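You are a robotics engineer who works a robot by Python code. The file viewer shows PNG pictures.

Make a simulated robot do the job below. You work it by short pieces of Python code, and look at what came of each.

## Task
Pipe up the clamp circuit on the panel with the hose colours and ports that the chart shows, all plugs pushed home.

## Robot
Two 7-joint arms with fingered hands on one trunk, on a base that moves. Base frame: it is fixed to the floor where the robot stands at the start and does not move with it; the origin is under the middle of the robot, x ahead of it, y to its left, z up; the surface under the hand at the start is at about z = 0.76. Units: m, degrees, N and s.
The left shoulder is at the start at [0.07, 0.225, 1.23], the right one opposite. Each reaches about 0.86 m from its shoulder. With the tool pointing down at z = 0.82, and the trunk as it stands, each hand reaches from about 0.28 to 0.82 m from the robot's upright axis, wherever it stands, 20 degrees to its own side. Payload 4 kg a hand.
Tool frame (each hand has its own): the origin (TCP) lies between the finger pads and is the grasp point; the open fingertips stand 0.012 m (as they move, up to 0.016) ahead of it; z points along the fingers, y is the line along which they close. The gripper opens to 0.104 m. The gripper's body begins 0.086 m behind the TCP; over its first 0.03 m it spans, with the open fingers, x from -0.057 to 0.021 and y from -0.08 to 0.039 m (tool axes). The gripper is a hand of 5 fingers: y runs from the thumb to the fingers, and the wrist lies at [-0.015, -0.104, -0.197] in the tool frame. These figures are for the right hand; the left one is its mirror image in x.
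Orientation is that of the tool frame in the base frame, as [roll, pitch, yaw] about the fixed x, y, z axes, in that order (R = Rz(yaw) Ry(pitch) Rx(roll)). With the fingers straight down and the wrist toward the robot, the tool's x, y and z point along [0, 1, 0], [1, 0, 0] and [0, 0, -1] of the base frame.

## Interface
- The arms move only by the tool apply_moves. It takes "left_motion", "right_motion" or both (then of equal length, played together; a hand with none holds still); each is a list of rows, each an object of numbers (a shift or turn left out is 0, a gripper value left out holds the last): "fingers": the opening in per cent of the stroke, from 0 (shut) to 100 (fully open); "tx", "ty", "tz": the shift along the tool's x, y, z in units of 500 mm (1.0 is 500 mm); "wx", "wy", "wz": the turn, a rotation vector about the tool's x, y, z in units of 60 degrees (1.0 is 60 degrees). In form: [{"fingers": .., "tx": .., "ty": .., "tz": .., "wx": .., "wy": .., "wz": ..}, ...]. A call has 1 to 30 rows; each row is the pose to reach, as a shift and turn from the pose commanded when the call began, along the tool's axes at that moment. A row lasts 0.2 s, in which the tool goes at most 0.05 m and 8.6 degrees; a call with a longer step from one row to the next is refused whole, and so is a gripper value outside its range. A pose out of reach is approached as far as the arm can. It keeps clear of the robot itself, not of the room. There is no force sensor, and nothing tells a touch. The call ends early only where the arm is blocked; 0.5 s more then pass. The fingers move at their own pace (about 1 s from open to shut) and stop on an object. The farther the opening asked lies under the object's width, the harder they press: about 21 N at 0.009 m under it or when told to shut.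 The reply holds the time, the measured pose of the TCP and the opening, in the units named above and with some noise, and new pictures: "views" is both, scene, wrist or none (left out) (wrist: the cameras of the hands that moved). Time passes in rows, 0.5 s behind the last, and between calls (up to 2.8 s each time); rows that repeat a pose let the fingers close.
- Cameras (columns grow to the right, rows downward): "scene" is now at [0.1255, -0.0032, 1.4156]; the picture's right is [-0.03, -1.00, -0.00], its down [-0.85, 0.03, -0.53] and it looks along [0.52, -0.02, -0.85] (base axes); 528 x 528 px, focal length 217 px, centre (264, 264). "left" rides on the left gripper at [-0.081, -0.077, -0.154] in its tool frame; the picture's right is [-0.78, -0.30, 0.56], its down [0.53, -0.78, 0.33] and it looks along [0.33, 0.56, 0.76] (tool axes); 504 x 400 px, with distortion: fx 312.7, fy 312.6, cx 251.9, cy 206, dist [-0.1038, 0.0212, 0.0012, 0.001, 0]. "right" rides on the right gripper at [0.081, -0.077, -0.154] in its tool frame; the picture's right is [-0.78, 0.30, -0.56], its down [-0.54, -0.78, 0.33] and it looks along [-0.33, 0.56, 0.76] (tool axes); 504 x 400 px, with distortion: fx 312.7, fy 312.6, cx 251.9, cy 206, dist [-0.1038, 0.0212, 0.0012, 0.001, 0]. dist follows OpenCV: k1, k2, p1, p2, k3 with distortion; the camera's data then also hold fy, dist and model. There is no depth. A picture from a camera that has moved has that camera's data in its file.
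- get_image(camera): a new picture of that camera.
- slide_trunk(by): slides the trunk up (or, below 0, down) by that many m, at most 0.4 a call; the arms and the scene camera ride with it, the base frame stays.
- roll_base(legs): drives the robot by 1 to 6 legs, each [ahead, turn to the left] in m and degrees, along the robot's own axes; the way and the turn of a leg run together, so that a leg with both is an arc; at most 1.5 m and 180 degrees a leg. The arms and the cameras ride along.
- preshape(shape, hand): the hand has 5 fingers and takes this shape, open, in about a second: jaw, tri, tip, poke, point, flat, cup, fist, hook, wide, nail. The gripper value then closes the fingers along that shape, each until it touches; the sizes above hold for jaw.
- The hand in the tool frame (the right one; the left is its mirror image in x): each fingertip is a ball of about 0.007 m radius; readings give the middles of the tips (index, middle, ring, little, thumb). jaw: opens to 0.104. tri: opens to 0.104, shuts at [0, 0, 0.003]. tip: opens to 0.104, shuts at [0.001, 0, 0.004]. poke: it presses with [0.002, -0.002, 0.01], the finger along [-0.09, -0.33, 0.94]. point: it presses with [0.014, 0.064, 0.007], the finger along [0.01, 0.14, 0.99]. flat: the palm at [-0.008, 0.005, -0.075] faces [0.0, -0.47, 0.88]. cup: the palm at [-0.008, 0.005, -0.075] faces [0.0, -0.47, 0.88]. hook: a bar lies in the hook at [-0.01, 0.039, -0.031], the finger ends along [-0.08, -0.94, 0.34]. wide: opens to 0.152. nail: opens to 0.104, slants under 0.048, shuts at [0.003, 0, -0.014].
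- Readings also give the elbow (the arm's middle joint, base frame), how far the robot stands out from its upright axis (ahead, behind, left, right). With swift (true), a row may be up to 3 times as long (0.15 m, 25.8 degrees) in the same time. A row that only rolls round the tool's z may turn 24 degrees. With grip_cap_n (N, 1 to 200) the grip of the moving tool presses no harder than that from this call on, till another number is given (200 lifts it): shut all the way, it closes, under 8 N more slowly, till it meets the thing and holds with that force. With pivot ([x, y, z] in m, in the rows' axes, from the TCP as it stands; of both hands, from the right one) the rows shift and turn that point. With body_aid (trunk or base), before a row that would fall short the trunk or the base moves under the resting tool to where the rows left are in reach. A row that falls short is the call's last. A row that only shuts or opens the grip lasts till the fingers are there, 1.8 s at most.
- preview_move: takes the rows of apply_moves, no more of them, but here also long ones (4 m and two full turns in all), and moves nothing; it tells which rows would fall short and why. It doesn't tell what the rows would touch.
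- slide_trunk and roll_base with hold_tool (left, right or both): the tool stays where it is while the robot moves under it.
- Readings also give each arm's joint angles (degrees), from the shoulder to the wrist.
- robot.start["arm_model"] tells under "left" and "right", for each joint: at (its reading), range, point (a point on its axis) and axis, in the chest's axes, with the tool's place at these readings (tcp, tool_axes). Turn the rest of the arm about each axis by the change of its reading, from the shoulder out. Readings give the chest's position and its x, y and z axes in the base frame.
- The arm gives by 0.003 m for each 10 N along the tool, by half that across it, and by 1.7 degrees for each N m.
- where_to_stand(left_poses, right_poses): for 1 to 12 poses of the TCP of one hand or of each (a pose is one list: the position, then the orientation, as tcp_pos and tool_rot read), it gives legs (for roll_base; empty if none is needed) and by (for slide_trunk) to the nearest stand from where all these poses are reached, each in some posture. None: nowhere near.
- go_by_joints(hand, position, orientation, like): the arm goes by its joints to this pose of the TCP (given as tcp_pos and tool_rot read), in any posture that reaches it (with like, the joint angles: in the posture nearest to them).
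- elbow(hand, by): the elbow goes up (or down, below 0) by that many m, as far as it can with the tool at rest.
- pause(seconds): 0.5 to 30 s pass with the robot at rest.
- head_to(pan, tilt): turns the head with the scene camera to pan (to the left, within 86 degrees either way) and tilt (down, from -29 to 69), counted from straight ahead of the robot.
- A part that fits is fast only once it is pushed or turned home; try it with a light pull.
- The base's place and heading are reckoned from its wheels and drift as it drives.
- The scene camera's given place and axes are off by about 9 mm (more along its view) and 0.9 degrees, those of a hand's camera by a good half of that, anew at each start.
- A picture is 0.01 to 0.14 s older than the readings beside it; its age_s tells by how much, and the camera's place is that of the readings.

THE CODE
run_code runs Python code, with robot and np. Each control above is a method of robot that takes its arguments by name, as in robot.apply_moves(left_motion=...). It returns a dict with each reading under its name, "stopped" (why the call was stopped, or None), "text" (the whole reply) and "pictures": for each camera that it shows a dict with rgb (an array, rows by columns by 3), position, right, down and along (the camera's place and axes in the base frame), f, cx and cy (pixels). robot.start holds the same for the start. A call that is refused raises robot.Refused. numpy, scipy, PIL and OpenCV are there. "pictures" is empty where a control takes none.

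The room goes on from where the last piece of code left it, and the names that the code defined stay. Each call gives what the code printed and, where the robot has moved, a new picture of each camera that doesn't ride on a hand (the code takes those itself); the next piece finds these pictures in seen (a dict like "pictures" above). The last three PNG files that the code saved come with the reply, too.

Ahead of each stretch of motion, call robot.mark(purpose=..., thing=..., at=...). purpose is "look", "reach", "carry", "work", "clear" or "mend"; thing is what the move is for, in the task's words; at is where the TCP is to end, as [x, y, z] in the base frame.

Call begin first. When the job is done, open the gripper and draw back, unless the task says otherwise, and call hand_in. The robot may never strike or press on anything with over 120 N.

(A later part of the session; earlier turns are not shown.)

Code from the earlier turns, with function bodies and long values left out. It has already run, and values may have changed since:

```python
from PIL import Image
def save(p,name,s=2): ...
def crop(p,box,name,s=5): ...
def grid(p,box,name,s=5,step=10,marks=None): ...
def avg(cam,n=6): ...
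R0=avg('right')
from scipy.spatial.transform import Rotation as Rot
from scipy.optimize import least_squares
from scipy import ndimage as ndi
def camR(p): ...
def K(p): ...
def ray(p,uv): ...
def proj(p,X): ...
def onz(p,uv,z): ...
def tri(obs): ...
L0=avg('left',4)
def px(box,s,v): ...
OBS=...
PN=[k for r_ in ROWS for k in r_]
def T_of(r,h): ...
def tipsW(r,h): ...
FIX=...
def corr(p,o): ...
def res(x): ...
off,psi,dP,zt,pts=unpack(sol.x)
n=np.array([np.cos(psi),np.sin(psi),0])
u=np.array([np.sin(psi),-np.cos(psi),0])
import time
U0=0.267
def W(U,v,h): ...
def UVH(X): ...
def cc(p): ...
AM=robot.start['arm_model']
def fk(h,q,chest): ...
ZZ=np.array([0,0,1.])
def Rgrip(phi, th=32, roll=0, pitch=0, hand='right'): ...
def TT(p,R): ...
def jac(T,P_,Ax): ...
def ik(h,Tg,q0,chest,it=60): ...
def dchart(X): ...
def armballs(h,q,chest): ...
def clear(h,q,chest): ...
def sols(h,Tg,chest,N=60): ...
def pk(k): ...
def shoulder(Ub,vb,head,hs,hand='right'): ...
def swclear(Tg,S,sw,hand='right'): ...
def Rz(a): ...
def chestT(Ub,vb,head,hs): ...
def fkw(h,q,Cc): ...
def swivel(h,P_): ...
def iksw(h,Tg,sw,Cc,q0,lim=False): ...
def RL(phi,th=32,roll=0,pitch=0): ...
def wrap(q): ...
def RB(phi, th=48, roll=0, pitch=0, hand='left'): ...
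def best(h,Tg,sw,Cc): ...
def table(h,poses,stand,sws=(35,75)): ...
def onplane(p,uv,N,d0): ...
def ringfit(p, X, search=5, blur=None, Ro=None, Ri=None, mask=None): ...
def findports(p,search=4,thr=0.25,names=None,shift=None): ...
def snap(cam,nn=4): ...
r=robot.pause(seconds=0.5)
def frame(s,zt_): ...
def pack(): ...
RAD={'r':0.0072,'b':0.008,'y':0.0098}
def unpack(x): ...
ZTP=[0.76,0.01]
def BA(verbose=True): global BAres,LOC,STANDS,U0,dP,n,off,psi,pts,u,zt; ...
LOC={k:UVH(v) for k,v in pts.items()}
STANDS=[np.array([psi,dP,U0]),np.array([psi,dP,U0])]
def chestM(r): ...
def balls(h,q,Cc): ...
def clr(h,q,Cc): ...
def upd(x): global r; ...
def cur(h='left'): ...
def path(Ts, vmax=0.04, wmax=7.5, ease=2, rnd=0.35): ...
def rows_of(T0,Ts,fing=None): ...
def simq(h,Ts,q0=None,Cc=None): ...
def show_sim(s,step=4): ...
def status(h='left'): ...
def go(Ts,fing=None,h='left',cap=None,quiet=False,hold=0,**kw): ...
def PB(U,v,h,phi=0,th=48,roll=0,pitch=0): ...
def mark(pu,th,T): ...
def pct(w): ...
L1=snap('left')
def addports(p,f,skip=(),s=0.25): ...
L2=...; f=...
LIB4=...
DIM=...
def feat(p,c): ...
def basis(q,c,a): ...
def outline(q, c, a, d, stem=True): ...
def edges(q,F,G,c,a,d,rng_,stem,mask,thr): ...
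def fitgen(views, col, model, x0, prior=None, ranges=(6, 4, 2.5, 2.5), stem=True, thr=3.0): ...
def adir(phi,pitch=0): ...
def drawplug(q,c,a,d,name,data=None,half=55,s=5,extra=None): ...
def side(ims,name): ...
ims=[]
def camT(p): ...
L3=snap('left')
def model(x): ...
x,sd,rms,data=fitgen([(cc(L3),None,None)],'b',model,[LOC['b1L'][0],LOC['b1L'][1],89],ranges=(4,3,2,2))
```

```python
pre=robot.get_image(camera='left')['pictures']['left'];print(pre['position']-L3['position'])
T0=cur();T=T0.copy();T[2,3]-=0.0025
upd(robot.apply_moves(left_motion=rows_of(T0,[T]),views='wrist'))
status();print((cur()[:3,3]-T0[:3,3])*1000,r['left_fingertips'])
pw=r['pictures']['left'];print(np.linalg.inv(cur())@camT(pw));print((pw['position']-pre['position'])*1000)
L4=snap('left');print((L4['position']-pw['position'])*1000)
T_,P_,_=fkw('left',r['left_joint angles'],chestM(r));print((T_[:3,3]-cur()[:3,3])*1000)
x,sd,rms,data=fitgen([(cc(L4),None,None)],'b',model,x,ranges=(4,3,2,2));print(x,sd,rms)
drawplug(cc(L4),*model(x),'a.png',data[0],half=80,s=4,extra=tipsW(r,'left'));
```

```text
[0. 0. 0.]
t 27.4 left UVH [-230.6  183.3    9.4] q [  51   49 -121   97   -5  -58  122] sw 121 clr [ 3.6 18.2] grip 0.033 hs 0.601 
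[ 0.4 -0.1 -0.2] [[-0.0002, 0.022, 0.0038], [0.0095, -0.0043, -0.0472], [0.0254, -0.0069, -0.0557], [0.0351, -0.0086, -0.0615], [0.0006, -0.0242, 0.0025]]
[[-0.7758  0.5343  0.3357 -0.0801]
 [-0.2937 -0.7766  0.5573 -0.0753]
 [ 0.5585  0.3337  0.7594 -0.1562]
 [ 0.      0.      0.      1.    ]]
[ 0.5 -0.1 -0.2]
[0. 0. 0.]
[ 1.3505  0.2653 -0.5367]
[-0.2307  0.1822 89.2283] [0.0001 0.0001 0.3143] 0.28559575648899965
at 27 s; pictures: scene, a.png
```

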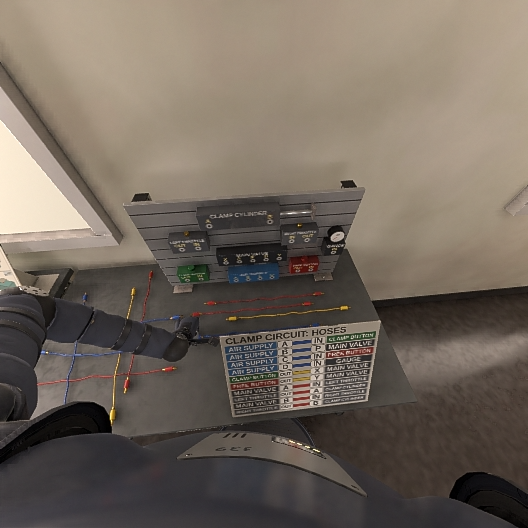

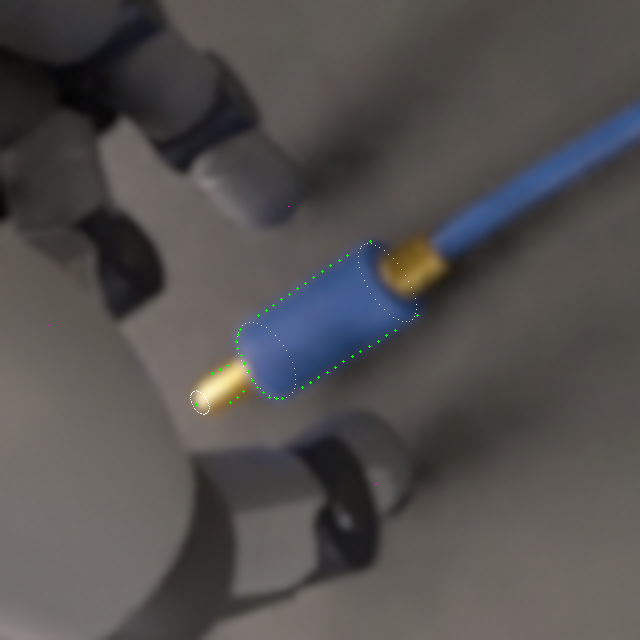

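```python
def rel(dU=0,dv=0,dh=0,T=None):
    T=(cur() if T is None else T).copy();T[:3,3]+=u*dU-n*dv+ZZ*dh;return T
def grip(val,cap=None,h='left',move=None):
    row=rows_of(cur(h),[cur(h) if move is None else move],val);ex={} if cap is None else dict(grip_cap_n=cap)
    if move is not None: row=row+row
    upd(robot.apply_moves(**{h+'_motion':row},**ex));status(h);print(r[h+'_fingertips'][0],r[h+'_fingertips'][4])
grip(0,cap=12,move=rel(dh=0.0023))
L5=snap('left')
def modelf(x): return W(x[0],x[1],x[3]),adir(x[2],x[4]),DIM['b']
x,sd,rms,data=fitgen([(cc(L5),None,None)],'b',model,x,ranges=(4,3,2,2));print(x,sd,rms)
drawplug(cc(L5),*model(x),'a.png',data[0],half=60,s=4,extra=tipsW(r,'left'));
```

```text
t 28.2 left UVH [-231.3  182.6   10.5] q [  51   49 -121   97   -5  -58  122] sw 121 clr [ 3.6 18.2] grip 0.0208 hs 0.603 
[0.0004, 0.017, 0.0035] [0.0001, -0.0169, 0.003]
[-0.228   0.1792 88.9929] [0.0001 0.0001 0.4441] 0.6213521693797397
at 28 s; pictures: scene, a.png
```

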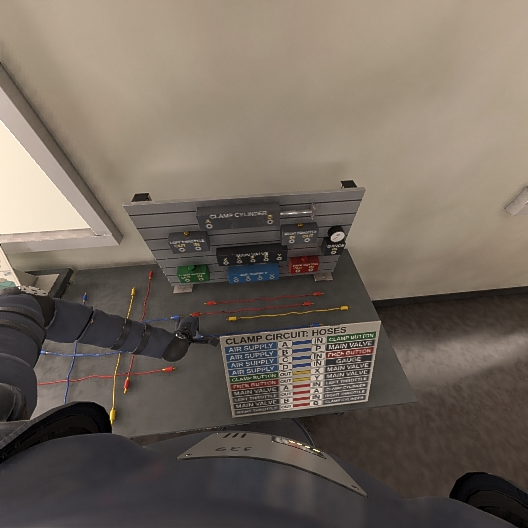

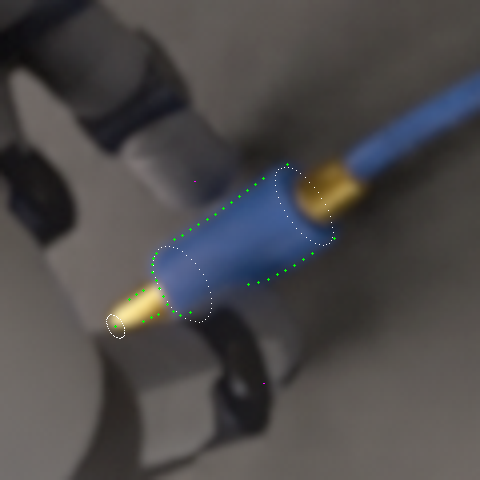

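```python
L5=snap('left')
x,sd,rms,data=fitgen([(cc(L5),None,None)],'b',model,x,ranges=(4,3,2,2));print(x,sd,rms)
im1=drawplug(cc(L5),*model(x),None,data[0],half=60,s=4)
Tg=cur()
mark('carry','blue hose',PB(-0.30,0.152,0.0105,89,5))
go([rel(-0.02,-0.008,0.008),rel(-0.07,-0.031,0.008),rel(-0.072,-0.031,0.0005)],vmax=0.025)
print(r['left_fingertips'])
L6=snap('left',2)
x,sd,rms,data=fitgen([(cc(L6),None,None)],'b',model,x+[-0.072,-0.031,0],ranges=(4,3,2,2));print(x,sd,rms)
side([im1,drawplug(cc(L6),*model(x),None,data[0],half=60,s=4,extra=tipsW(r,'left'))],'a.png')
```

```text
[-0.228   0.1792 88.9842] [0.0001 0.0001 0.4731] 0.6679419684145895
t 30.1 left UVH [-302.   151.4   10.5] q [  52   56 -122   92   -9  -46  123] sw 132 clr [10.3 15.1] grip 0.0072 hs 0.603 
   err UVH mm [ 1.3 -0.2 -0.5] deg 0.10
[[-0.0005, 0.01, 0.0048], [0.0089, -0.0024, -0.0582], [0.0256, -0.0062, -0.0641], [0.0376, -0.0066, -0.0696], [-0.0004, -0.0109, 0.0023]]
[-0.3009  0.1472 89.2037] [0.0002 0.0003 1.1499] 1.2678371304583267
at 30 s; pictures: scene, a.png
```

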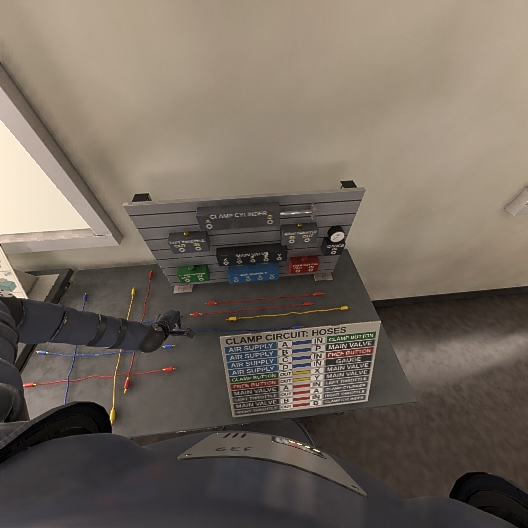

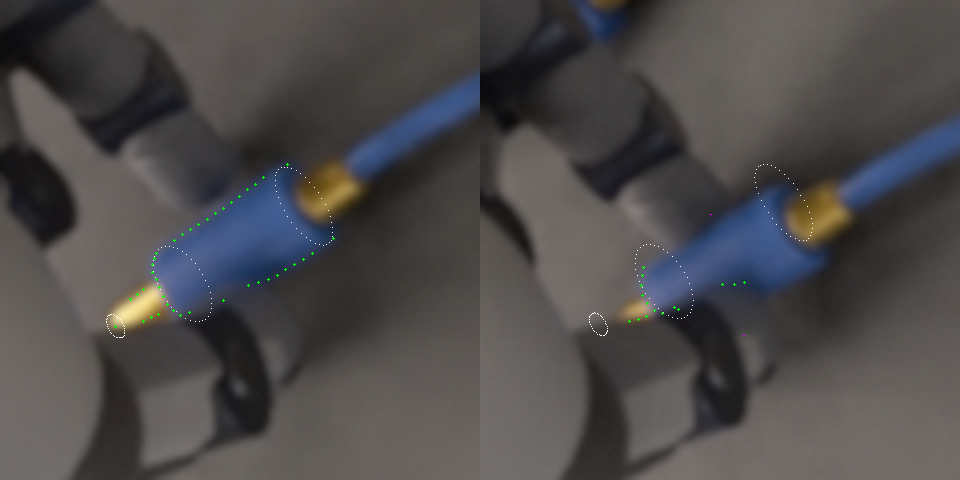

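```python
def zoom(p,uc=(255,265),half=45,s=7,g=0.65):
    box=(int(uc[0])-half,int(uc[1])-half,int(uc[0])+half,int(uc[1])+half)
    im=Image.fromarray(np.clip(255*(p['rgb']/255.)**g,0,255).astype(np.uint8)).crop(box);return im.resize((im.width*s,im.height*s),Image.BICUBIC)
L6=snap('left',8)
side([zoom(L4,s=5),zoom(L5,s=5),zoom(L6,s=5)],'a.png')
print(np.linalg.inv(cur())@camT(L6))
```

```text
[[-0.7759  0.5349  0.3344 -0.0796]
 [-0.296  -0.7768  0.5559 -0.0771]
 [ 0.5571  0.3323  0.761  -0.1554]
 [ 0.      0.      0.      1.    ]]
at 30 s; pictures: a.png
```

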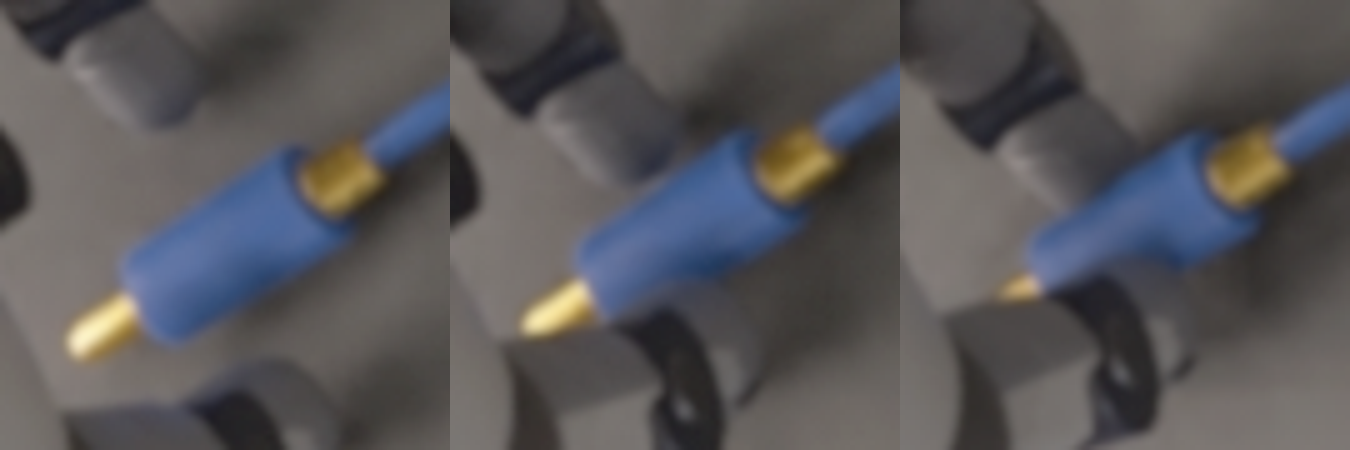

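```python
mark('reach','blue hose plug',PB(-0.295,0.151,0.009,89,48))
grip(pct(0.034),cap=200)
Tn=PB(-0.295,0.151,0.014,89,48)
s=simq('left',path([cur(),Tn]));show_sim(s,10)
go([Tn])
L7=snap('left',4)
x,sd,rms,data=fitgen([(cc(L7),None,None)],'b',model,[-0.302,0.151,89],ranges=(6,4,3,2));print(x,sd,rms)
f=findports(L7,5,0.3);print({k:np.round(v[0]-proj(cc(L7),pts[k]),1) for k,v in f.items()})
side([drawplug(cc(L7),*model(x),None,data[0],half=50,s=4,extra=tipsW(r,'left')),Image.fromarray(L7['rgb'])],'a.png')
print(np.linalg.inv(cur())@camT(L7))
```

```text
t 31.6 left UVH [-302.1  151.5   10. ] q [  52   56 -122   92   -9  -46  123] sw 132 clr [10.4 15.1] grip 0.0347 hs 0.603 
[0.0001, 0.0244, 0.0041] [0.0004, -0.0251, 0.0035]
   0 [  53   55 -122   92   -6  -49  120] True [10.  15.1] sw 131
   7 [  52   31 -127   80   15  -87   96] True [ 5.8 15.2] sw 118
t 33.7 left UVH [-296.9  151.7   15.2] q [  50   33 -123   80   13  -88   94] sw 115 clr [ 5.7 15.3] grip 0.0331 hs 0.603 
   err UVH mm [-1.9  0.7  1.2] deg 0.52
[-0.3001  0.1517 84.8653] [0.0004 0.0001 0.6383] 0.2507912334778336
{'KO': array([-3.2, -2.6])}
[[-0.7753  0.5356  0.3346 -0.081 ]
 [-0.2978 -0.7773  0.5542 -0.0761]
 [ 0.5569  0.33    0.7622 -0.1554]
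 [ 0.      0.      0.      1.    ]]
at 34 s; pictures: scene, a.png
```

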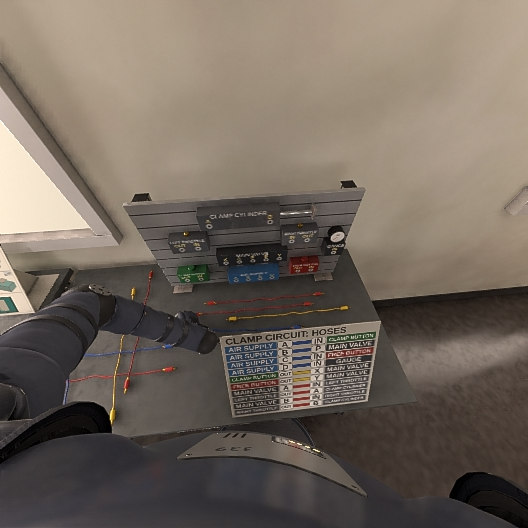

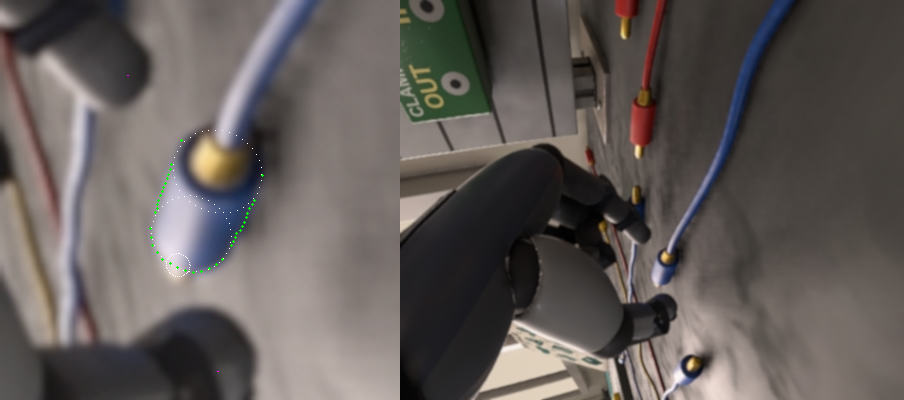

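```python
Tg=PB(-0.2938,0.1525,0.0078,86,48)
go([Tg],fing=pct(0.028),vmax=0.01)
La=snap('left',4)
xa,sd,rms,data=fitgen([(cc(La),None,None)],'b',model,x,ranges=(6,4,3,2));print(xa,sd,rms)
im0=drawplug(cc(La),*model(xa),None,data[0],half=45,s=5,extra=tipsW(r,'left'))
grip(0)
Lb_=snap('left',4);print(r['left_fingertips'])
mark('carry','blue hose',TT(pts['SD']-n*0.02,np.eye(3)))
go([rel(-0.005,0,0.04)],vmax=0.02)
Lc=snap('left',4);print(r['left_fingertips'])
side([im0,zoom(Lb_,s=5,g=0.8),zoom(Lc,s=5,g=0.8)],'a.png')
```

```text
t 34.8 left UVH [-292.3  151.6    8.7] q [  49   32 -124   79   11  -87   94] sw 116 clr [ 5.7 15.7] grip 0.0262 hs 0.603 
   err UVH mm [ 1.5 -0.9  0.9] deg 0.40
[-0.3007  0.1498 83.3295] [0.0006 0.0001 0.8706] 0.4555136786862125
t 35.5 left UVH [-292.   151.2    9. ] q [  49   32 -124   79   11  -87   94] sw 116 clr [ 5.7 15.6] grip 0.0112 hs 0.603 
[0.0004, 0.0167, 0.0053] [0.001, -0.0142, 0.0028]
[[0.0004, 0.0167, 0.0053], [0.0085, -0.0039, -0.0473], [0.0256, -0.0073, -0.0544], [0.0368, -0.0078, -0.0617], [0.001, -0.0142, 0.0028]]
t 37.2 left UVH [-298.8  151.7   47.4] q [  54   37 -125   90   11  -91   92] sw 116 clr [ 4.8 15.6] grip 0.0061 hs 0.601 
   err UVH mm [-1.8  0.5 -1.6] deg 0.28
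[[-0.0013, 0.012, 0.0042], [0.0084, -0.0029, -0.0586], [0.0242, -0.0065, -0.0643], [0.0374, -0.0072, -0.0707], [-0.0001, -0.011, 0.0026]]
at 37 s; pictures: scene, a.png
```

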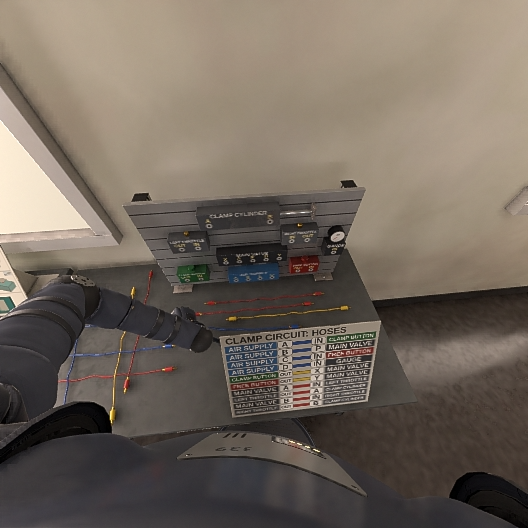

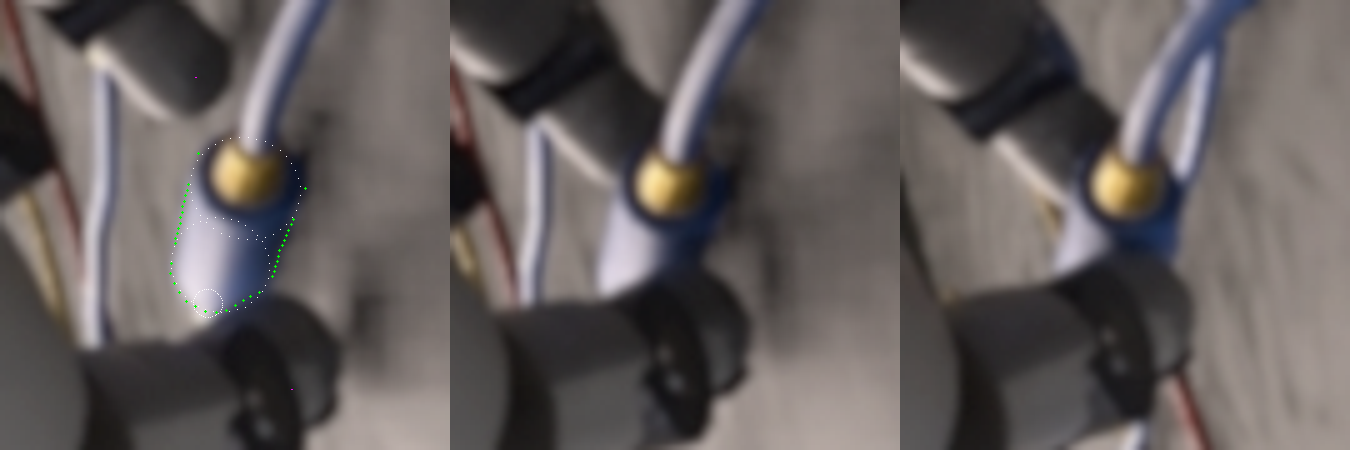

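```python
XR=np.linalg.inv(T_of(robot.start,'right'))@camT(R0);XR[:3,3]=[0.081,-0.077,-0.154]
XL=np.linalg.inv(T_of(robot.start,'left'))@camT(L0);XL[:3,3]=[-0.081,-0.077,-0.154]
def camat(p,Tc): q=dict(p);q['position']=Tc[:3,3];q['right'],q['down'],q['along']=Tc[:3,:3].T;return q
from PIL import ImageDraw
mk=Image.new('L',(504,400),255);ImageDraw.Draw(mk).polygon([(265,180),(365,135),(504,200),(504,400),(200,400),(200,350),(270,300),(285,230)],fill=0);MR=np.array(mk)>0
DR=ndi.distance_transform_edt(np.pad(MR,1))[1:-1,1:-1]
Cc=chestM(r);q0=np.array(r['right_joint angles']);rg=np.array(AM['right']['range']);Ci=np.linalg.inv(Cc)
res_=[];rng=np.random.default_rng(1)
for i in range(6000):
    c=W(rng.uniform(0.5,0.62),rng.uniform(0.16,0.24),rng.uniform(0.24,0.36));d=W(0.05,0,0.2)-c;d/=np.linalg.norm(d)
    pxl=np.array([rng.uniform(80,330),rng.uniform(60,260)]);dc=np.r_[(pxl-[252,206])/313,1];dc/=np.linalg.norm(dc)
    Rm=Rot.from_rotvec(d*rng.uniform(0,6.283)).as_matrix()@Rot.align_vectors([d],[dc])[0].as_matrix();Tc=TT(c,Rm);T=Tc@np.linalg.inv(XR)
    uv=proj(camat(R0,Tc),np.array([pts[k]+d_ for k in PN for d_ in (0,-0.07*n)]))
    if (uv<0).any() or (uv>[503,399]).any(): continue
    mg=DR[uv[:,1].astype(int),uv[:,0].astype(int)].min()
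    tp=UVH(np.array(r['right_fingertips'])@T[:3,:3].T+T[:3,3])
    if mg<12 or tp[:,0].min()<0.39 or tp[:,2].min()<0.08: continue
    ang=np.degrees(Rot.from_matrix(T[:3,:3]@cur('right')[:3,:3].T).magnitude())
    res_.append((ang,mg,T))
res_.sort(key=lambda o:o[0]);cand=[]
for ang,mg,T in res_[:25]:
    s=simq('right',path([cur('right'),T]));q=s[-1][0]
    if all(x[1] for x in s): cand.append(T);print(len(cand)-1,round(ang),round(mg),np.round(UVH(T[:3,3]),2),np.round(UVH((T@XR)[:3,3]),2),np.round(q).astype(int),np.round(np.min([x[2] for x in s],0),2))
```

```text
at 37 s; pictures: none, as the robot has not moved
```

```python
print(len(res_))
for ang,mg,T in res_[:8]:
    s=simq('right',path([cur('right'),T]));q=s[-1][0]
    print(round(ang),round(mg),np.round(UVH(T[:3,3]),2),np.round(UVH((T@XR)[:3,3]),2),np.round(UVH(T[:3,3]+T[:3,:3]@[-0.015,-0.104,-0.197]),2),np.round(q).astype(int),[x[1] for x in s].count(False),np.round(np.min([x[2] for x in s],0),2))
print(UVH(fkw('right',q0,Cc)[1][[1,3,5]]))
```

```text
534
71 13 [0.44 0.13 0.21] [0.54 0.23 0.33] [0.64 0.19 0.28] [ 49  36 -42  24 132 -90 -72] 2 [0.16 0.36]
71 18 [0.5  0.12 0.22] [0.61 0.22 0.33] [0.7  0.19 0.28] [  58   33  -33    4  123 -101  -67] 4 [0.18 0.39]
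71 32 [0.48 0.09 0.25] [0.58 0.21 0.36] [0.68 0.17 0.32] [ 53  37 -31  24 122 -93 -73] 3 [0.2  0.41]
72 20 [0.43 0.09 0.25] [0.55 0.19 0.36] [0.64 0.16 0.3 ] [ 51  33 -31  24 125 -90 -59] 3 [0.17 0.35]
72 28 [0.48 0.11 0.22] [0.6  0.21 0.34] [0.68 0.18 0.28] [  59   31  -33    4  120 -101  -67] 3 [0.18 0.37]
73 24 [0.41 0.13 0.19] [0.53 0.22 0.31] [0.62 0.2  0.24] [ 54  27 -43   4 133 -96 -65] 3 [0.14 0.35]
73 14 [0.46 0.14 0.19] [0.58 0.21 0.31] [0.67 0.19 0.25] [  56   30  -36    4  120 -102  -66] 3 [0.15 0.37]
73 16 [0.44 0.15 0.2 ] [0.57 0.19 0.33] [0.65 0.19 0.26] [ 47  35 -29  24 117 -96 -40] 3 [0.14 0.37]
[[0.2021 0.616  0.6015]
 [0.4824 0.7535 0.7104]
 [0.4981 0.4588 0.8072]]
at 37 s; pictures: none, as the robot has not moved
```

```python
res_=[];Sh=fkw('right',q0,Cc)[1][1]
for i in range(20000):
    c=W(rng.uniform(0.46,0.6),rng.uniform(0.16,0.3),rng.uniform(0.26,0.40));d=W(0.05,0,0.2)-c;d/=np.linalg.norm(d)
    pxl=np.array([rng.uniform(80,330),rng.uniform(60,260)]);dc=np.r_[(pxl-[252,206])/313,1];dc/=np.linalg.norm(dc)
    Rm=Rot.from_rotvec(d*rng.uniform(0,6.283)).as_matrix()@Rot.align_vectors([d],[dc])[0].as_matrix();Tc=TT(c,Rm);T=Tc@np.linalg.inv(XR)
    if np.linalg.norm(T[:3,3]+T[:3,:3]@[-0.015,-0.104,-0.197]-Sh)>0.615: continue
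    uv=proj(camat(R0,Tc),np.array([pts[k]+d_ for k in PN for d_ in (0,-0.07*n)]))
    if (uv<0).any() or (uv>[503,399]).any(): continue
    mg=DR[uv[:,1].astype(int),uv[:,0].astype(int)].min()
    tp=UVH(np.array(r['right_fingertips'])@T[:3,:3].T+T[:3,3])
    if mg<12 or tp[:,0].min()<0.385 or tp[:,2].min()<0.08: continue
    ang=np.degrees(Rot.from_matrix(T[:3,:3]@cur('right')[:3,:3].T).magnitude())
    res_.append((ang+400*(c[2]-zt),mg,T))
res_.sort(key=lambda o:o[0]);cand=[]
for ang,mg,T in res_[:10]:
    s=simq('right',path([cur('right'),T]));q=s[-1][0];cand.append(T)
    print(round(ang),round(mg),np.round(UVH(T[:3,3]),2),np.round(UVH((T@XR)[:3,3]),2),np.round(q).astype(int),[x[1] for x in s].count(False),np.round(np.min([x[2] for x in s],0),2))
```

```text
205 14 [0.41 0.17 0.23] [0.5  0.28 0.35] [ 43  48 -55  44 148 -73 -66] 0 [0.14 0.49]
214 28 [0.41 0.14 0.27] [0.5  0.29 0.35] [ 47  49 -59  45 162 -74 -91] 0 [0.16 1.  ]
214 13 [0.4  0.19 0.24] [0.52 0.29 0.35] [ 37  49 -56  45 162 -75 -52] 1 [0.12 0.5 ]
216 29 [0.4  0.22 0.21] [0.55 0.3  0.3 ] [ 18  50 -41  54 162 -64 -14] 1 [0.1  0.54]
218 14 [0.4  0.2  0.25] [0.53 0.29 0.35] [ 34  50 -51  47 162 -74 -45] 1 [0.12 0.51]
220 20 [0.39 0.21 0.22] [0.55 0.25 0.31] [ 31  47 -48  43 151 -77  -5] 0 [0.1 0.5]
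220 36 [0.42 0.26 0.21] [0.58 0.28 0.3 ] [ 29  52 -55  42 159 -81  -2] 0 [0.1  0.52]
221 19 [0.43 0.18 0.26] [0.52 0.27 0.4 ] [ 42  51 -49  49 141 -74 -51] 0 [0.16 1.  ]
221 24 [0.44 0.18 0.26] [0.53 0.28 0.4 ] [ 44  52 -51  47 143 -76 -55] 0 [0.17 1.  ]
221 27 [0.39 0.26 0.21] [0.57 0.29 0.28] [ 21  56 -52  57 162 -68  11] 0 [0.07 0.55]
at 37 s; pictures: none, as the robot has not moved
```

```python
TRc=cand[0]
wp=[PB(-0.33,0.13,0.18,80),PB(-0.34,0.10,0.33,35),PB(-0.33,0.09,0.44,0)]
pl=path([cur()]+wp);s=simq('left',pl);show_sim(s,4)
print(robot.preview_move(left_motion=rows_of(cur(),pl))['text'][:300])
pr=path([cur('right'),TRc]);print(len(pl),len(pr))
N=max(len(pl),len(pr));pl2=pl+[pl[-1]]*(N-len(pl));pr2=pr+[pr[-1]]*(N-len(pr))
if all(x[1] for x in s) and min(x[2][0] for x in s)>0.025:
    upd(robot.apply_moves(left_motion=rows_of(cur(),pl2),right_motion=rows_of(cur('right'),pr2)))
    status();status('right')
    Ra=snap('right');La=snap('left');Sa=snap('scene')
    side([Image.fromarray(La['rgb']),Image.fromarray(Ra['rgb'])],'a.png');crop(Sa,(60,170,330,400),'b.png',3)
```

```text
0 [  56   39 -125   93   11  -91   92] True [ 4.9 15.5] sw 116
   4 [  76   59 -131  120    3  -90   76] True [ 5.7 14.5] sw 119
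   8 [  99   91 -137  133   -6  -54   40] True [17.2 14.8] sw 109
   12 [ 79 107 -95 129  66 -19 -42] True [29.6 26.6] sw 100
   15 [ 79 107 -85 122 119 -30 -96] True [ 33.4 100. ] sw 96
every row is in reach
left fingertips at the last pose, as now bent (base frame): [[0.551, -0.049, 1.199], [0.514, -0.028, 1.247], [0.522, -0.026, 1.263], [0.525, -0.026, 1.276], [0.555, -0.027, 1.2]]
16 13
t 41.2 left UVH [-328.4   88.9  440.1] q [  64  108  -73  122  126  -26 -102] sw 101 clr [ 33.4 100. ] grip 0.0001 hs 0.601 
t 41.2 right UVH [406.1 173.5 225.9] q [ 40  47 -49  45 143 -74 -64] sw 77 clr [13.8 48.1] grip 0.1039 hs 0.601
at 42 s; pictures: scene, a.png, b.png
```

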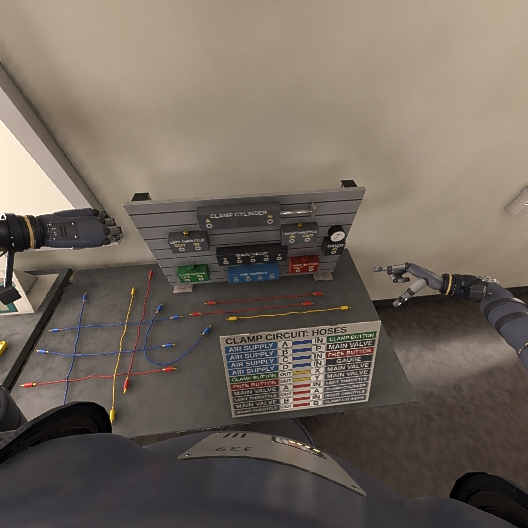

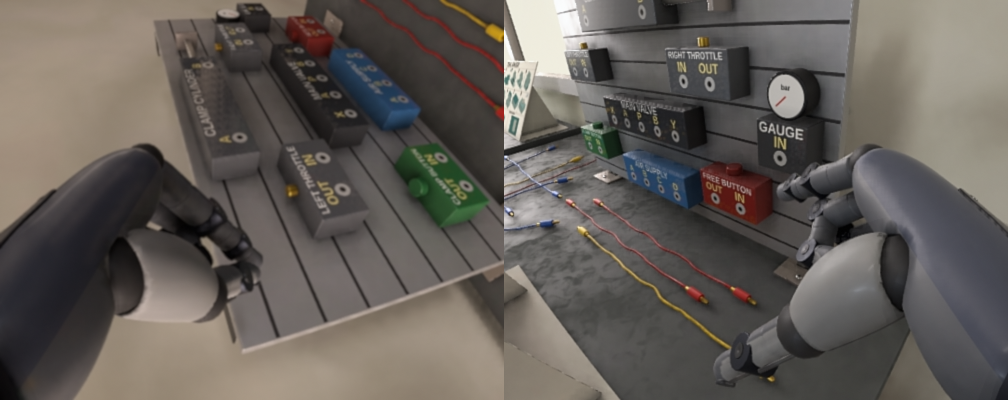

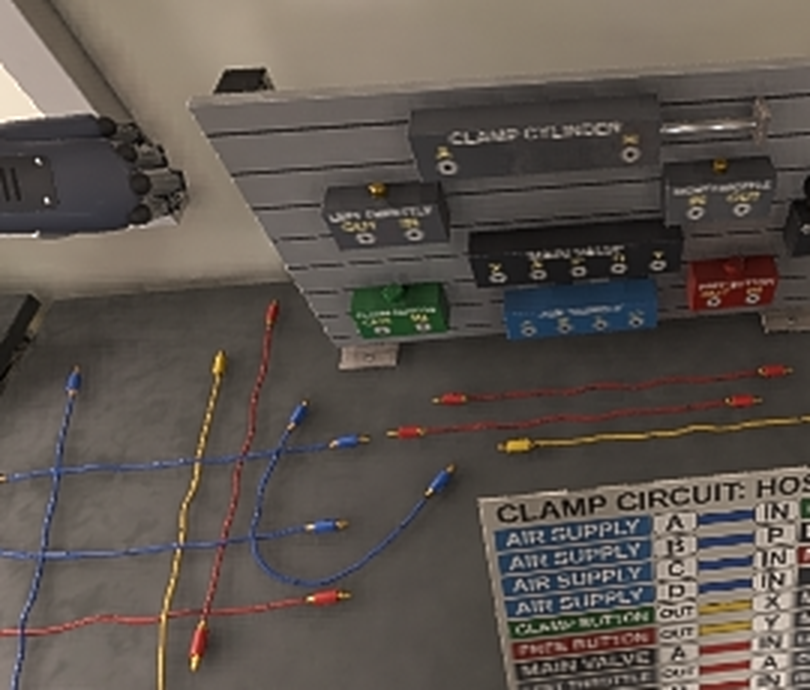

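```python
LIB5=r'''
def addports(p,f,skip=(),s=0.2):
    for k,v in f.items():
        if k not in skip: OBS.append((p,k,v[0],s*(1+4*v[1])))
PSD=np.r_[[0.001]*3,[0.002]*3]
def BA(verbose=True):
    global off,zt,STANDS,LOC,psi,dP,U0,n,u,pts,BAres
    grp={}
    for p,k,uv,s in OBS: grp.setdefault(id(p),[p,[],[],[]]);g=grp[id(p)];g[1].append(k);g[2].append(uv);g[3].append(s)
    x0=pack();n0=len(x0);G=list(grp.values());x0=np.r_[x0,np.concatenate([g[0].get('nu',np.zeros(6)) for g in G])]
    def res(x):
        o,z,S,L=unpack(x);out=[];F=[frame(s,z) for s in S]
        for j,(p,ks,uv,s) in enumerate(G):
            M,O=F[p.get('stand',len(S)-1)];X=np.array([L[k] for k in ks])@M.T+O;nu=x[n0+6*j:n0+6*j+6]
            out.append(((proj(corr(p,o[p['cam']]+nu),X)-np.array(uv))/np.array(s)[:,None]).ravel());out.append(nu/PSD)
        for p,X,uv,s in FIX: out.append((proj(corr(p,o[p['cam']]),X)-uv)/(2*s))
        out.append(np.r_[x[0:3]/0.006,x[3:6]/0.012,x[6:9]/0.003,x[9:12]/0.007,x[12:15]/0.003,x[15:18]/0.007,(z-ZTP[0])/ZTP[1],L['MP'][0]/1e-5,(L['G'][0]-L['KO'][0]-0.551)/0.001])
        return np.concatenate(out)
    sol=least_squares(res,x0,loss='soft_l1',x_scale=0.01,max_nfev=12)
    off,zt,STANDS,LOC=unpack(sol.x);psi,dP,U0=STANDS[-1];M,O=frame(STANDS[-1],zt);u=M[:,0];n=-M[:,1];pts={k:M@v+O for k,v in LOC.items()}
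    sd=np.sqrt(np.diag(np.linalg.pinv(sol.jac.T@sol.jac)));i=0;BAres=[]
    for j,(p,ks,uv,s) in enumerate(G):
        e=sol.fun[i:i+2*len(ks)].reshape(-1,2)*np.array(s)[:,None];i+=2*len(ks)+6;BAres.append((p,ks,e));p['nu']=sol.x[n0+6*j:n0+6*j+6]
    if verbose:
        print('rms px',[(p['cam'][0],round(float(np.sqrt((e**2).mean())),2),round(float(np.linalg.norm(p['nu'][:3])*1000),1)) for p,ks,e in BAres][-12:])
        print('left off',off['left'],'sd',sd[12:18]);j=19+3*(len(STANDS)-1)
        print('zt %.4f(%.4f) psi %.2f(%.2f) dP %.4f(%.4f) U0 %.4f(%.4f)'%(zt,sd[18],np.degrees(psi),np.degrees(sd[j]),dP,sd[j+1],U0,sd[j+2]))
'''
exec(LIB5)
ZTP=[0.761,0.001]
f=findports(La,4,0.2);print({k:np.round(v[0]-proj(cc(La),pts[k]),1) for k,v in f.items()});addports(La,f)
f=findports(Ra,4,0.25);print({k:np.round(v[0]-proj(cc(Ra),pts[k]),1) for k,v in f.items()});addports(Ra,f)
addports(L7,findports(L7,5,0.2))
t0=time.time();BA();print(time.time()-t0)
for k in PN: print(k,np.round(LOC[k]*1000,1)[[0,2]],end='; ')
grid(Sa,(130,290,230,380),'a.png',8)
```

```text
{'CA': array([-1. , -1.9]), 'CB': array([-1.2, -1.1]), 'LO': array([-1.1, -2.3]), 'LI': array([-1.2, -2.1]), 'RI': array([-1.3, -1.3]), 'RO': array([-1.2, -1.2]), 'G': array([-1.3, -0.9]), 'MX': array([-1.2, -1.9]), 'MA': array([-1.3, -1.8]), 'MP': array([-1.2, -1.6]), 'MB': array([-1.2, -1.5]), 'MY': array([-1.2, -1.4]), 'KO': array([-1.2, -2.8]), 'KI': array([-1.1, -2.4]), 'SA': array([-0.9, -2. ]), 'SB': array([-1. , -1.9]), 'SC': array([-1. , -1.8]), 'SD': array([-0.9, -1.7]), 'FO': array([-1.5, -1.3]), 'FI': array([-1.4, -1.1])}
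{'CB': array([ 0.5, -1.1]), 'LO': array([ 0.8, -1.2]), 'LI': array([ 0.8, -1.1]), 'RI': array([ 0.7, -1.2]), 'RO': array([ 0.7, -1.2]), 'G': array([ 1. , -0.7]), 'MX': array([ 0.9, -1. ]), 'MA': array([ 0.9, -1. ]), 'MP': array([ 0.9, -0.9]), 'MB': array([ 0.9, -0.9]), 'MY': array([ 0.8, -0.9]), 'KO': array([ 1.1, -0.9]), 'KI': array([ 1. , -0.9]), 'SA': array([ 1.2, -0.7]), 'SB': array([ 1.1, -0.6]), 'SC': array([ 1.2, -0.5]), 'SD': array([ 1.1, -0.5]), 'FO': array([ 0.9, -1. ]), 'FI': array([ 0.9, -1. ])}
rms px [('s', 0.15, 0.5), ('r', 0.15, 0.2), ('s', 0.15, 0.5), ('s', 0.11, 0.6), ('l', 0.29, 0.4), ('s', 0.16, 0.3), ('l', 0.33, 0.3), ('l', 0.1, 0.4), ('l', 0.07, 0.2), ('r', 0.05, 0.2), ('l', 0.01, 0.6)]
left off [ 0.0024 -0.0007  0.0046 -0.0028  0.0073  0.0059] sd [0.001  0.001  0.0009 0.0022 0.0018 0.0019]
zt 0.7617(0.0010) psi -10.06(0.13) dP 0.6375(0.0009) U0 0.2708(0.0015)
7.218096733093262
CA [-120.1  377. ]; CB [ 60.2 377. ]; LO [-226.3  286.8]; LI [-174.3  286.8]; RI [134.2 286.8]; RO [186.3 286.8]; G [295.6 211.7]; MX [-96.2 201.7]; MA [-48.2 201.7]; MP [  0.  201.7]; MB [ 48.1 201.7]; MY [ 96.2 201.7]; KO [-256.6  116.7]; KI [-204.4  116.7]; SA [-72.3  86.7]; SB [-24.2  86.7]; SC [23.9 86.7]; SD [72.  86.7]; FO [174.3 116.5]; FI [226.4 116.5];
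at 42 s; pictures: a.png
```

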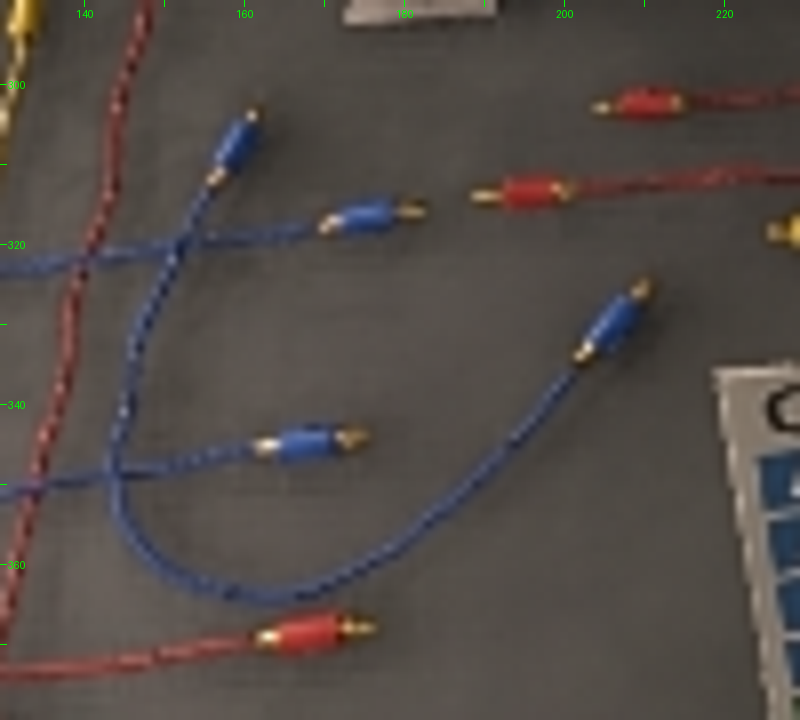

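```python
def plug_from(p,box,s,fer,tip):
    A=UVH(onz(cc(p),px(box,s,fer),zt+0.0065));B=UVH(onz(cc(p),px(box,s,tip),zt+0.0065));d=B-A
    return np.r_[(A+d*0.43)[:2],np.degrees(np.arctan2(-d[0],-d[1]))],np.linalg.norm(d)
pL=plug_from(Sa,(130,290),8,(215,178),(255,113));pR=plug_from(Sa,(130,290),8,(583,354),(643,287));print(pL,pR)
def grasp_pose(x,h=0.009,th=48,back=0.0065,roll=0):
    c=W(x[0],x[1],h)-adir(x[2])*back;return TT(c,RB(x[2],th,roll))
mark('mend','blue hose plug',grasp_pose(pR[0]))
upd(robot.preshape(shape='nail',hand='left'));print(r['left_grip_width'],r['left_fingertips'])
Th=grasp_pose(pR[0],0.05,back=0.015)
s=simq('left',path([cur(),Th]));show_sim(s,4)
print(robot.preview_move(left_motion=rows_of(cur(),path([cur(),Th])))['text'][:300])
```

```text
(array([ -0.3952,   0.0508, -20.1802]), np.float64(0.037556649382041625)) (array([ -0.1985,   0.163 , -40.9273]), np.float64(0.04001810450025653))
0.0952 [[0.0, 0.0519, 0.004], [0.0093, -0.0038, -0.0475], [0.0244, -0.007, -0.0581], [0.0376, -0.0084, -0.0645], [0.0002, -0.0527, 0.0039]]
   0 [  64  107  -76  122  128  -25 -105] True [ 32.4 100. ] sw 102
   4 [  75   97 -108  116  154  -21 -152] True [21.7 14.2] sw 112
   8 [  -1   73  -42   98  149  -31 -170] False [15.1 15.6] sw 108
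   9 [  -1   66  -41   92  141  -36 -170] False [14.9 15.9] sw 102
   12 [  -3   48  -29   77  121  -51 -170] False [15.2 16.5] sw 83
left hand would fall short: row 7, 8, 9, 10, 11, 12, 13 (row 7: joint 3, 5 at its end (1 is at the shoulder); short by 0.03 m and 3.0 degrees; another posture of the arm reaches the last pose; with body_aid the robot looks for a place from which the rows are in reach)
left fingertips at the last pos
at 44 s; pictures: scene
```

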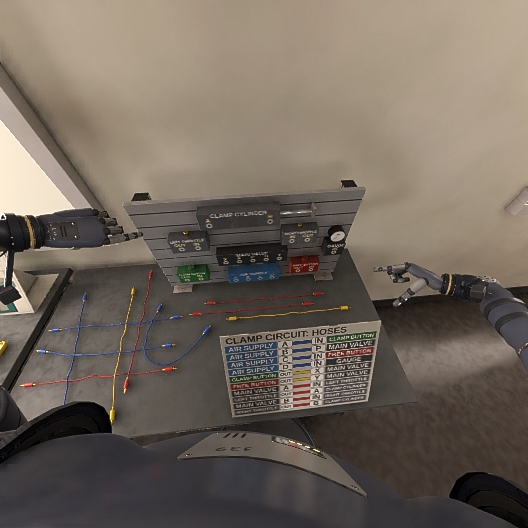

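```python
RG=np.array(AM['left']['range'])
def postures(Tg,sws=(20,40,60,80,100,120)):
    Cc=chestM(r);out=[]
    for sw in sws:
        b=best('left',Tg,sw,Cc)
        if b is None or not b[1]: continue
        q=b[0];q2=q.copy();q2[4]+=180;q2[6]+=180;q2[5]*=-1;q2=wrap(q2)
        for qq in (q,q2):
            mg=np.minimum(qq-RG[:,0],RG[:,1]-qq).min()
            if mg>0: out.append((sw,qq,mg,clr('left',qq,Cc)))
    return out
Tp=PB(0.072,0.07,0.087,0,48,-15)
for sw,q,mg,c in postures(Th):
    s=simq('left',path([Th,rel(0.06,-0.03,0.07,Th),Tp]),q0=q)
    print(sw,np.round(q).astype(int),round(mg),np.round(c*100,1),'->',np.round(s[-1][0]).astype(int),all(x[1] for x in s),np.round(np.min([x[2] for x in s],0)*100,1),round(s[-1][3]))
```

```text
20 [  -5   11   24   77   69  -91 -167] 5 [15.2 16.5] -> [   5  -21   -3   78   -2  -40 -101] False [-2.4 10.5] -28
20 [  -5   11   24   77 -111   91   13] 24 [15.2 16.5] -> [   6  -12  -14   81 -162   42   94] False [-2.4 11.3] -14
40 [  -9   23    9   77   85  -78 -164] 8 [15.2 16.5] -> [  5 -20  -5  78  -2 -40 -99] True [-2.5 10.5] -26
40 [ -9  23   9  77 -95  78  16] 37 [15.2 16.5] -> [   8   -5  -23   81 -162   43  105] False [-2.5 11.5] -2
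60 [  -9   35   -7   77  100  -65 -164] 8 [15.2 16.5] -> [  7  -9 -19  78  -2 -41 -80] True [-2.7 10.5] -8
60 [ -9  35  -7  77 -80  65  16] 50 [15.2 16.5] -> [  13    3  -35   81 -162   43  120] False [-2.5 11.6] 13
80 [  -4   47  -26   77  118  -53 -169] 3 [15.2 16.5] -> [ 12   1 -33  78  -2 -41 -62] True [-2.6 10.5] 11
80 [ -4  47 -26  77 -62  53  11] 62 [15.2 16.5] -> [  18    9  -46   81 -162   43  133] False [-2.2 11.7] 26
100 [  8  56 -51  77 -39  43   0] 67 [15.2 16.5] -> [  73    7 -137   78    1  -42   47] True [ 3.7 10.5] 123
120 [ 29  61 -86  77 -10  38 -18] 61 [15.2 16.5] -> [  55   18 -106   78    0  -42   14] True [ 3.6 10.5] 88
at 44 s; pictures: none, as the robot has not moved
```

```python
HP=np.array([[0,0,0.011],[0,0.06,0.005],[0,-0.06,0.005],[0.05,0.03,-0.03],[0.05,-0.01,-0.06],[0,0.065,-0.04],[-0.1,-0.087,-0.167]])
def jcheck(q1,q0=None):
    Cc=chestM(r);q0=np.array(r['left_joint angles']) if q0 is None else q0;out=[]
    for s in np.linspace(0,1,21):
        q=q0*(1-s)+q1*s;T=fkw('left',q,Cc)[0];P=UVH(HP@T[:3,:3].T+T[:3,3]);out.append(np.r_[UVH(T[:3,3]),clr('left',q,Cc),P[:,1].min(),P[:,2].min()])
    return np.array(out)
Th2=grasp_pose(pR[0],0.075,back=0.025)
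q1=[p for p in postures(Th2,(115,)) if p[1][5]>0][0][1];print(q1)
J=jcheck(q1);print(np.round(J[::2]*100,1))
def gbj(T,q):
    upd(robot.go_by_joints(hand='left',position=[float(x) for x in T[:3,3]],orientation=[float(x) for x in Rot.from_matrix(T[:3,:3]).as_euler('xyz',degrees=True)],like=[float(x) for x in q]));status()
```

```text
[ 20.4034  64.5435 -72.4423  83.6892 -21.0064  37.3373  -9.7173]
[[-33.    8.9  44.   33.5 100.    7.7  43.3]
 [-35.    5.4  41.4  33.6 100.    4.3  40.7]
 [-36.2   2.5  39.1  33.6   7.4   1.3  38.1]
 [-36.3   0.2  36.8  33.2   5.7  -1.   35.7]
 [-35.3  -1.2  34.3  31.9   4.7  -2.2  33.2]
 [-33.3  -1.5  31.2  29.8   4.5  -2.5  30.2]
 [-30.7  -0.5  27.6  26.8   5.1  -1.5  26.2]
 [-27.8   1.9  23.2  23.1   6.8   0.2  22.2]
 [-25.    5.9  18.2  19.3   9.4   3.3  17.5]
 [-22.7  11.4  12.9  16.3  12.9   7.9  12.3]
 [-21.5  18.2   7.5  14.5  17.3  14.    6.8]]
at 44 s; pictures: none, as the robot has not moved
```

```python
def pv(Ts,T0=None,**kw):
    T0=cur() if T0 is None else T0;ps=path([T0]+Ts,**kw)
    if len(ps)>30: ps=[ps[int(i)] for i in np.linspace(0,len(ps)-1,30)]
    t=robot.preview_move(left_motion=rows_of(T0,ps))['text'];return t.startswith('every'),t.split('\n')[0][:160],len(ps)
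for via in [PB(-0.28,0.17,0.25,10),PB(-0.28,0.17,0.25,30),PB(-0.2,0.16,0.25,10),PB(-0.2,0.16,0.2,20),PB(-0.28,0.17,0.25,0,pitch=-20),PB(-0.28,0.17,0.25,0,pitch=15),PB(-0.25,0.17,0.25,20,pitch=15)]:
    s=simq('left',path([cur(),via,Th]));print(pv([via,Th]),np.round(s[-1][0]).astype(int),all(x[1] for x in s))
```

```text
(True, 'every row is in reach', 14) [ 38  60 -98  77   1  37 -25] True
(True, 'every row is in reach', 17) [  -3   48  -28   77  120  -52 -170] False
(True, 'every row is in reach', 15) [  64   51 -144   77 -137  -44  129] True
(True, 'every row is in reach', 17) [  65   51 -145   77 -136  -45  128] True
(True, 'every row is in reach', 14) [  -3   49  -30   77  122  -51 -170] False
(False, 'left hand would fall short: row 6, 7, 8, 9, 10, 11, 12, 13 (row 6: joint 3, 7 at its end (1 is at the shoulder); short by 0.039 m and 2.0 degrees; another postu', 13) [  91   77 -139  102  162  -25 -170] False
(True, 'every row is in reach', 16) [  41   60 -103   77    4   38  -28] True
at 50 s; pictures: scene
```

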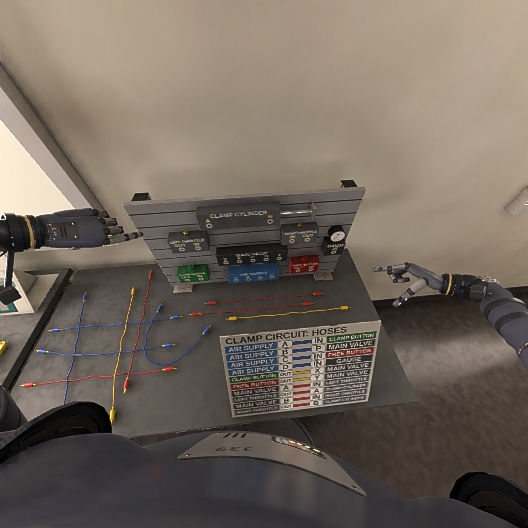

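```python
go([PB(-0.28,0.17,0.25,10),Th],fing=pct(0.026))
print(r['left_fingertips'])
La=snap('left');Ra=snap('right')
x,sd,rms,data=fitgen([(cc(La),None,None)],'b',model,pR[0],ranges=(8,5,3,2));print(x,sd,rms)
side([drawplug(cc(La),*model(x),None,data[0],half=50,s=4),zoom(La,half=66,s=3),zoom(Ra,proj(cc(Ra),cur()[:3,3]),half=50,s=4)],'a.png')
```

```text
t 55.2 left UVH [-207.8  174.2   49. ] q [  39   60 -100   77    2   38  -26] sw 128 clr [15.2 16.6] grip 0.0265 hs 0.604 
   err UVH mm [ 0.5 -0.1 -1. ] deg 0.36
[[-0.0015, 0.0203, -0.0141], [0.0093, -0.0044, -0.0468], [0.0248, -0.0071, -0.0546], [0.0357, -0.0078, -0.0624], [-0.0022, -0.0212, -0.0148]]
[ -0.2      0.1642 -38.3465] [0.0002 0.0002 0.8206] 0.7004810817766876
at 55 s; pictures: scene, a.png
```

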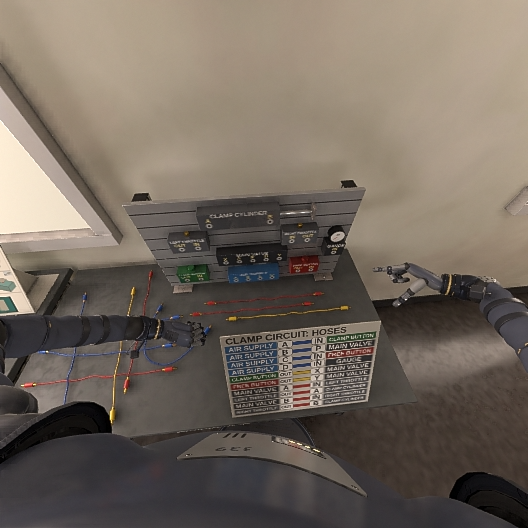

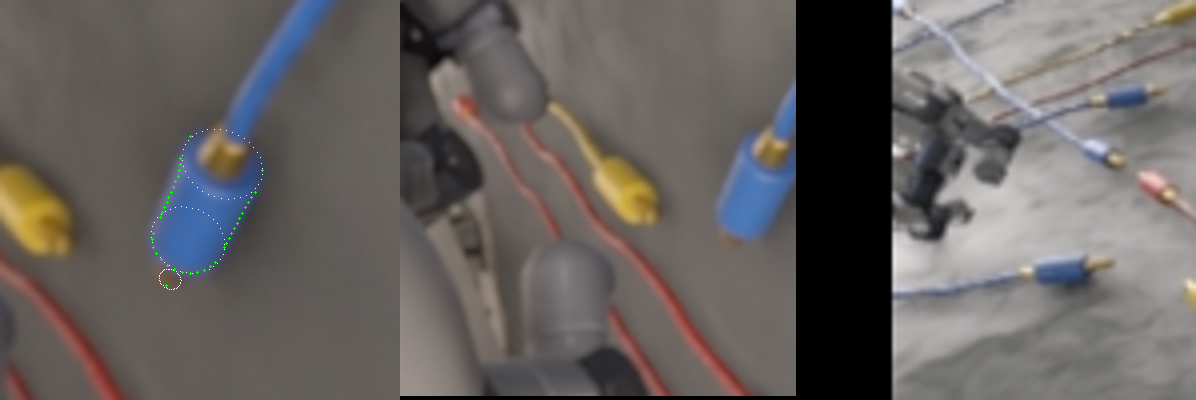

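```python
upd(robot.preshape(shape='tip',hand='left'))
Tg=grasp_pose(x,0.0085)
go([grasp_pose(x,0.03),Tg],fing=[30,28,28,28,28],vmax=0.012,hold=1)
La=snap('left');print(r['left_fingertips'])
def model(x): return W(x[0],x[1],0.0065),adir(x[2]),DIM['b']
xa,sd,rms,data=fitgen([(cc(La),None,None)],'b',model,x,ranges=(6,4,3,2));print(xa,sd,rms)
def Hof(p): return camT(cc(p))@np.linalg.inv(XL)
def Traw(p): return camT(p)@np.linalg.inv(XL)
T=Traw(La);tp=np.array(r['left_fingertips'])@T[:3,:3].T+T[:3,3]
print(np.round((T[:3,3]-cur()[:3,3])*1000,1),proj(cc(La),tp[[0,4]]))
grid(La,(215,215,300,310),'a.png',7,marks=list(proj(cc(La),tp[[0,4]]))+[list(v)+[(255,0,255)] for v in proj(La,tp[[0,4]])]+[list(v)+[(0,255,0)] for v in data[0][2]])
```

```text
t 57.9 left UVH [-203.8  170.7    9.6] q [ 33  54 -96  67   5  40 -29] sw 127 clr [16.5 16.5] grip 0.0297 hs 0.604 
   err UVH mm [0.2 1.4 1.1] deg 0.22
[[0.0004, 0.0202, 0.0028], [0.0082, -0.0042, -0.0471], [0.025, -0.0071, -0.0561], [0.0357, -0.0078, -0.0624], [0.0001, -0.0218, 0.0029]]
[ -0.1968   0.1617 -40.1777] [0.0003 0.0003 0.8572] 0.3756798208611786
[1.3 0.9 0.9] [[239.3949 237.7321]
 [261.2197 300.0583]]
at 58 s; pictures: scene, a.png
```

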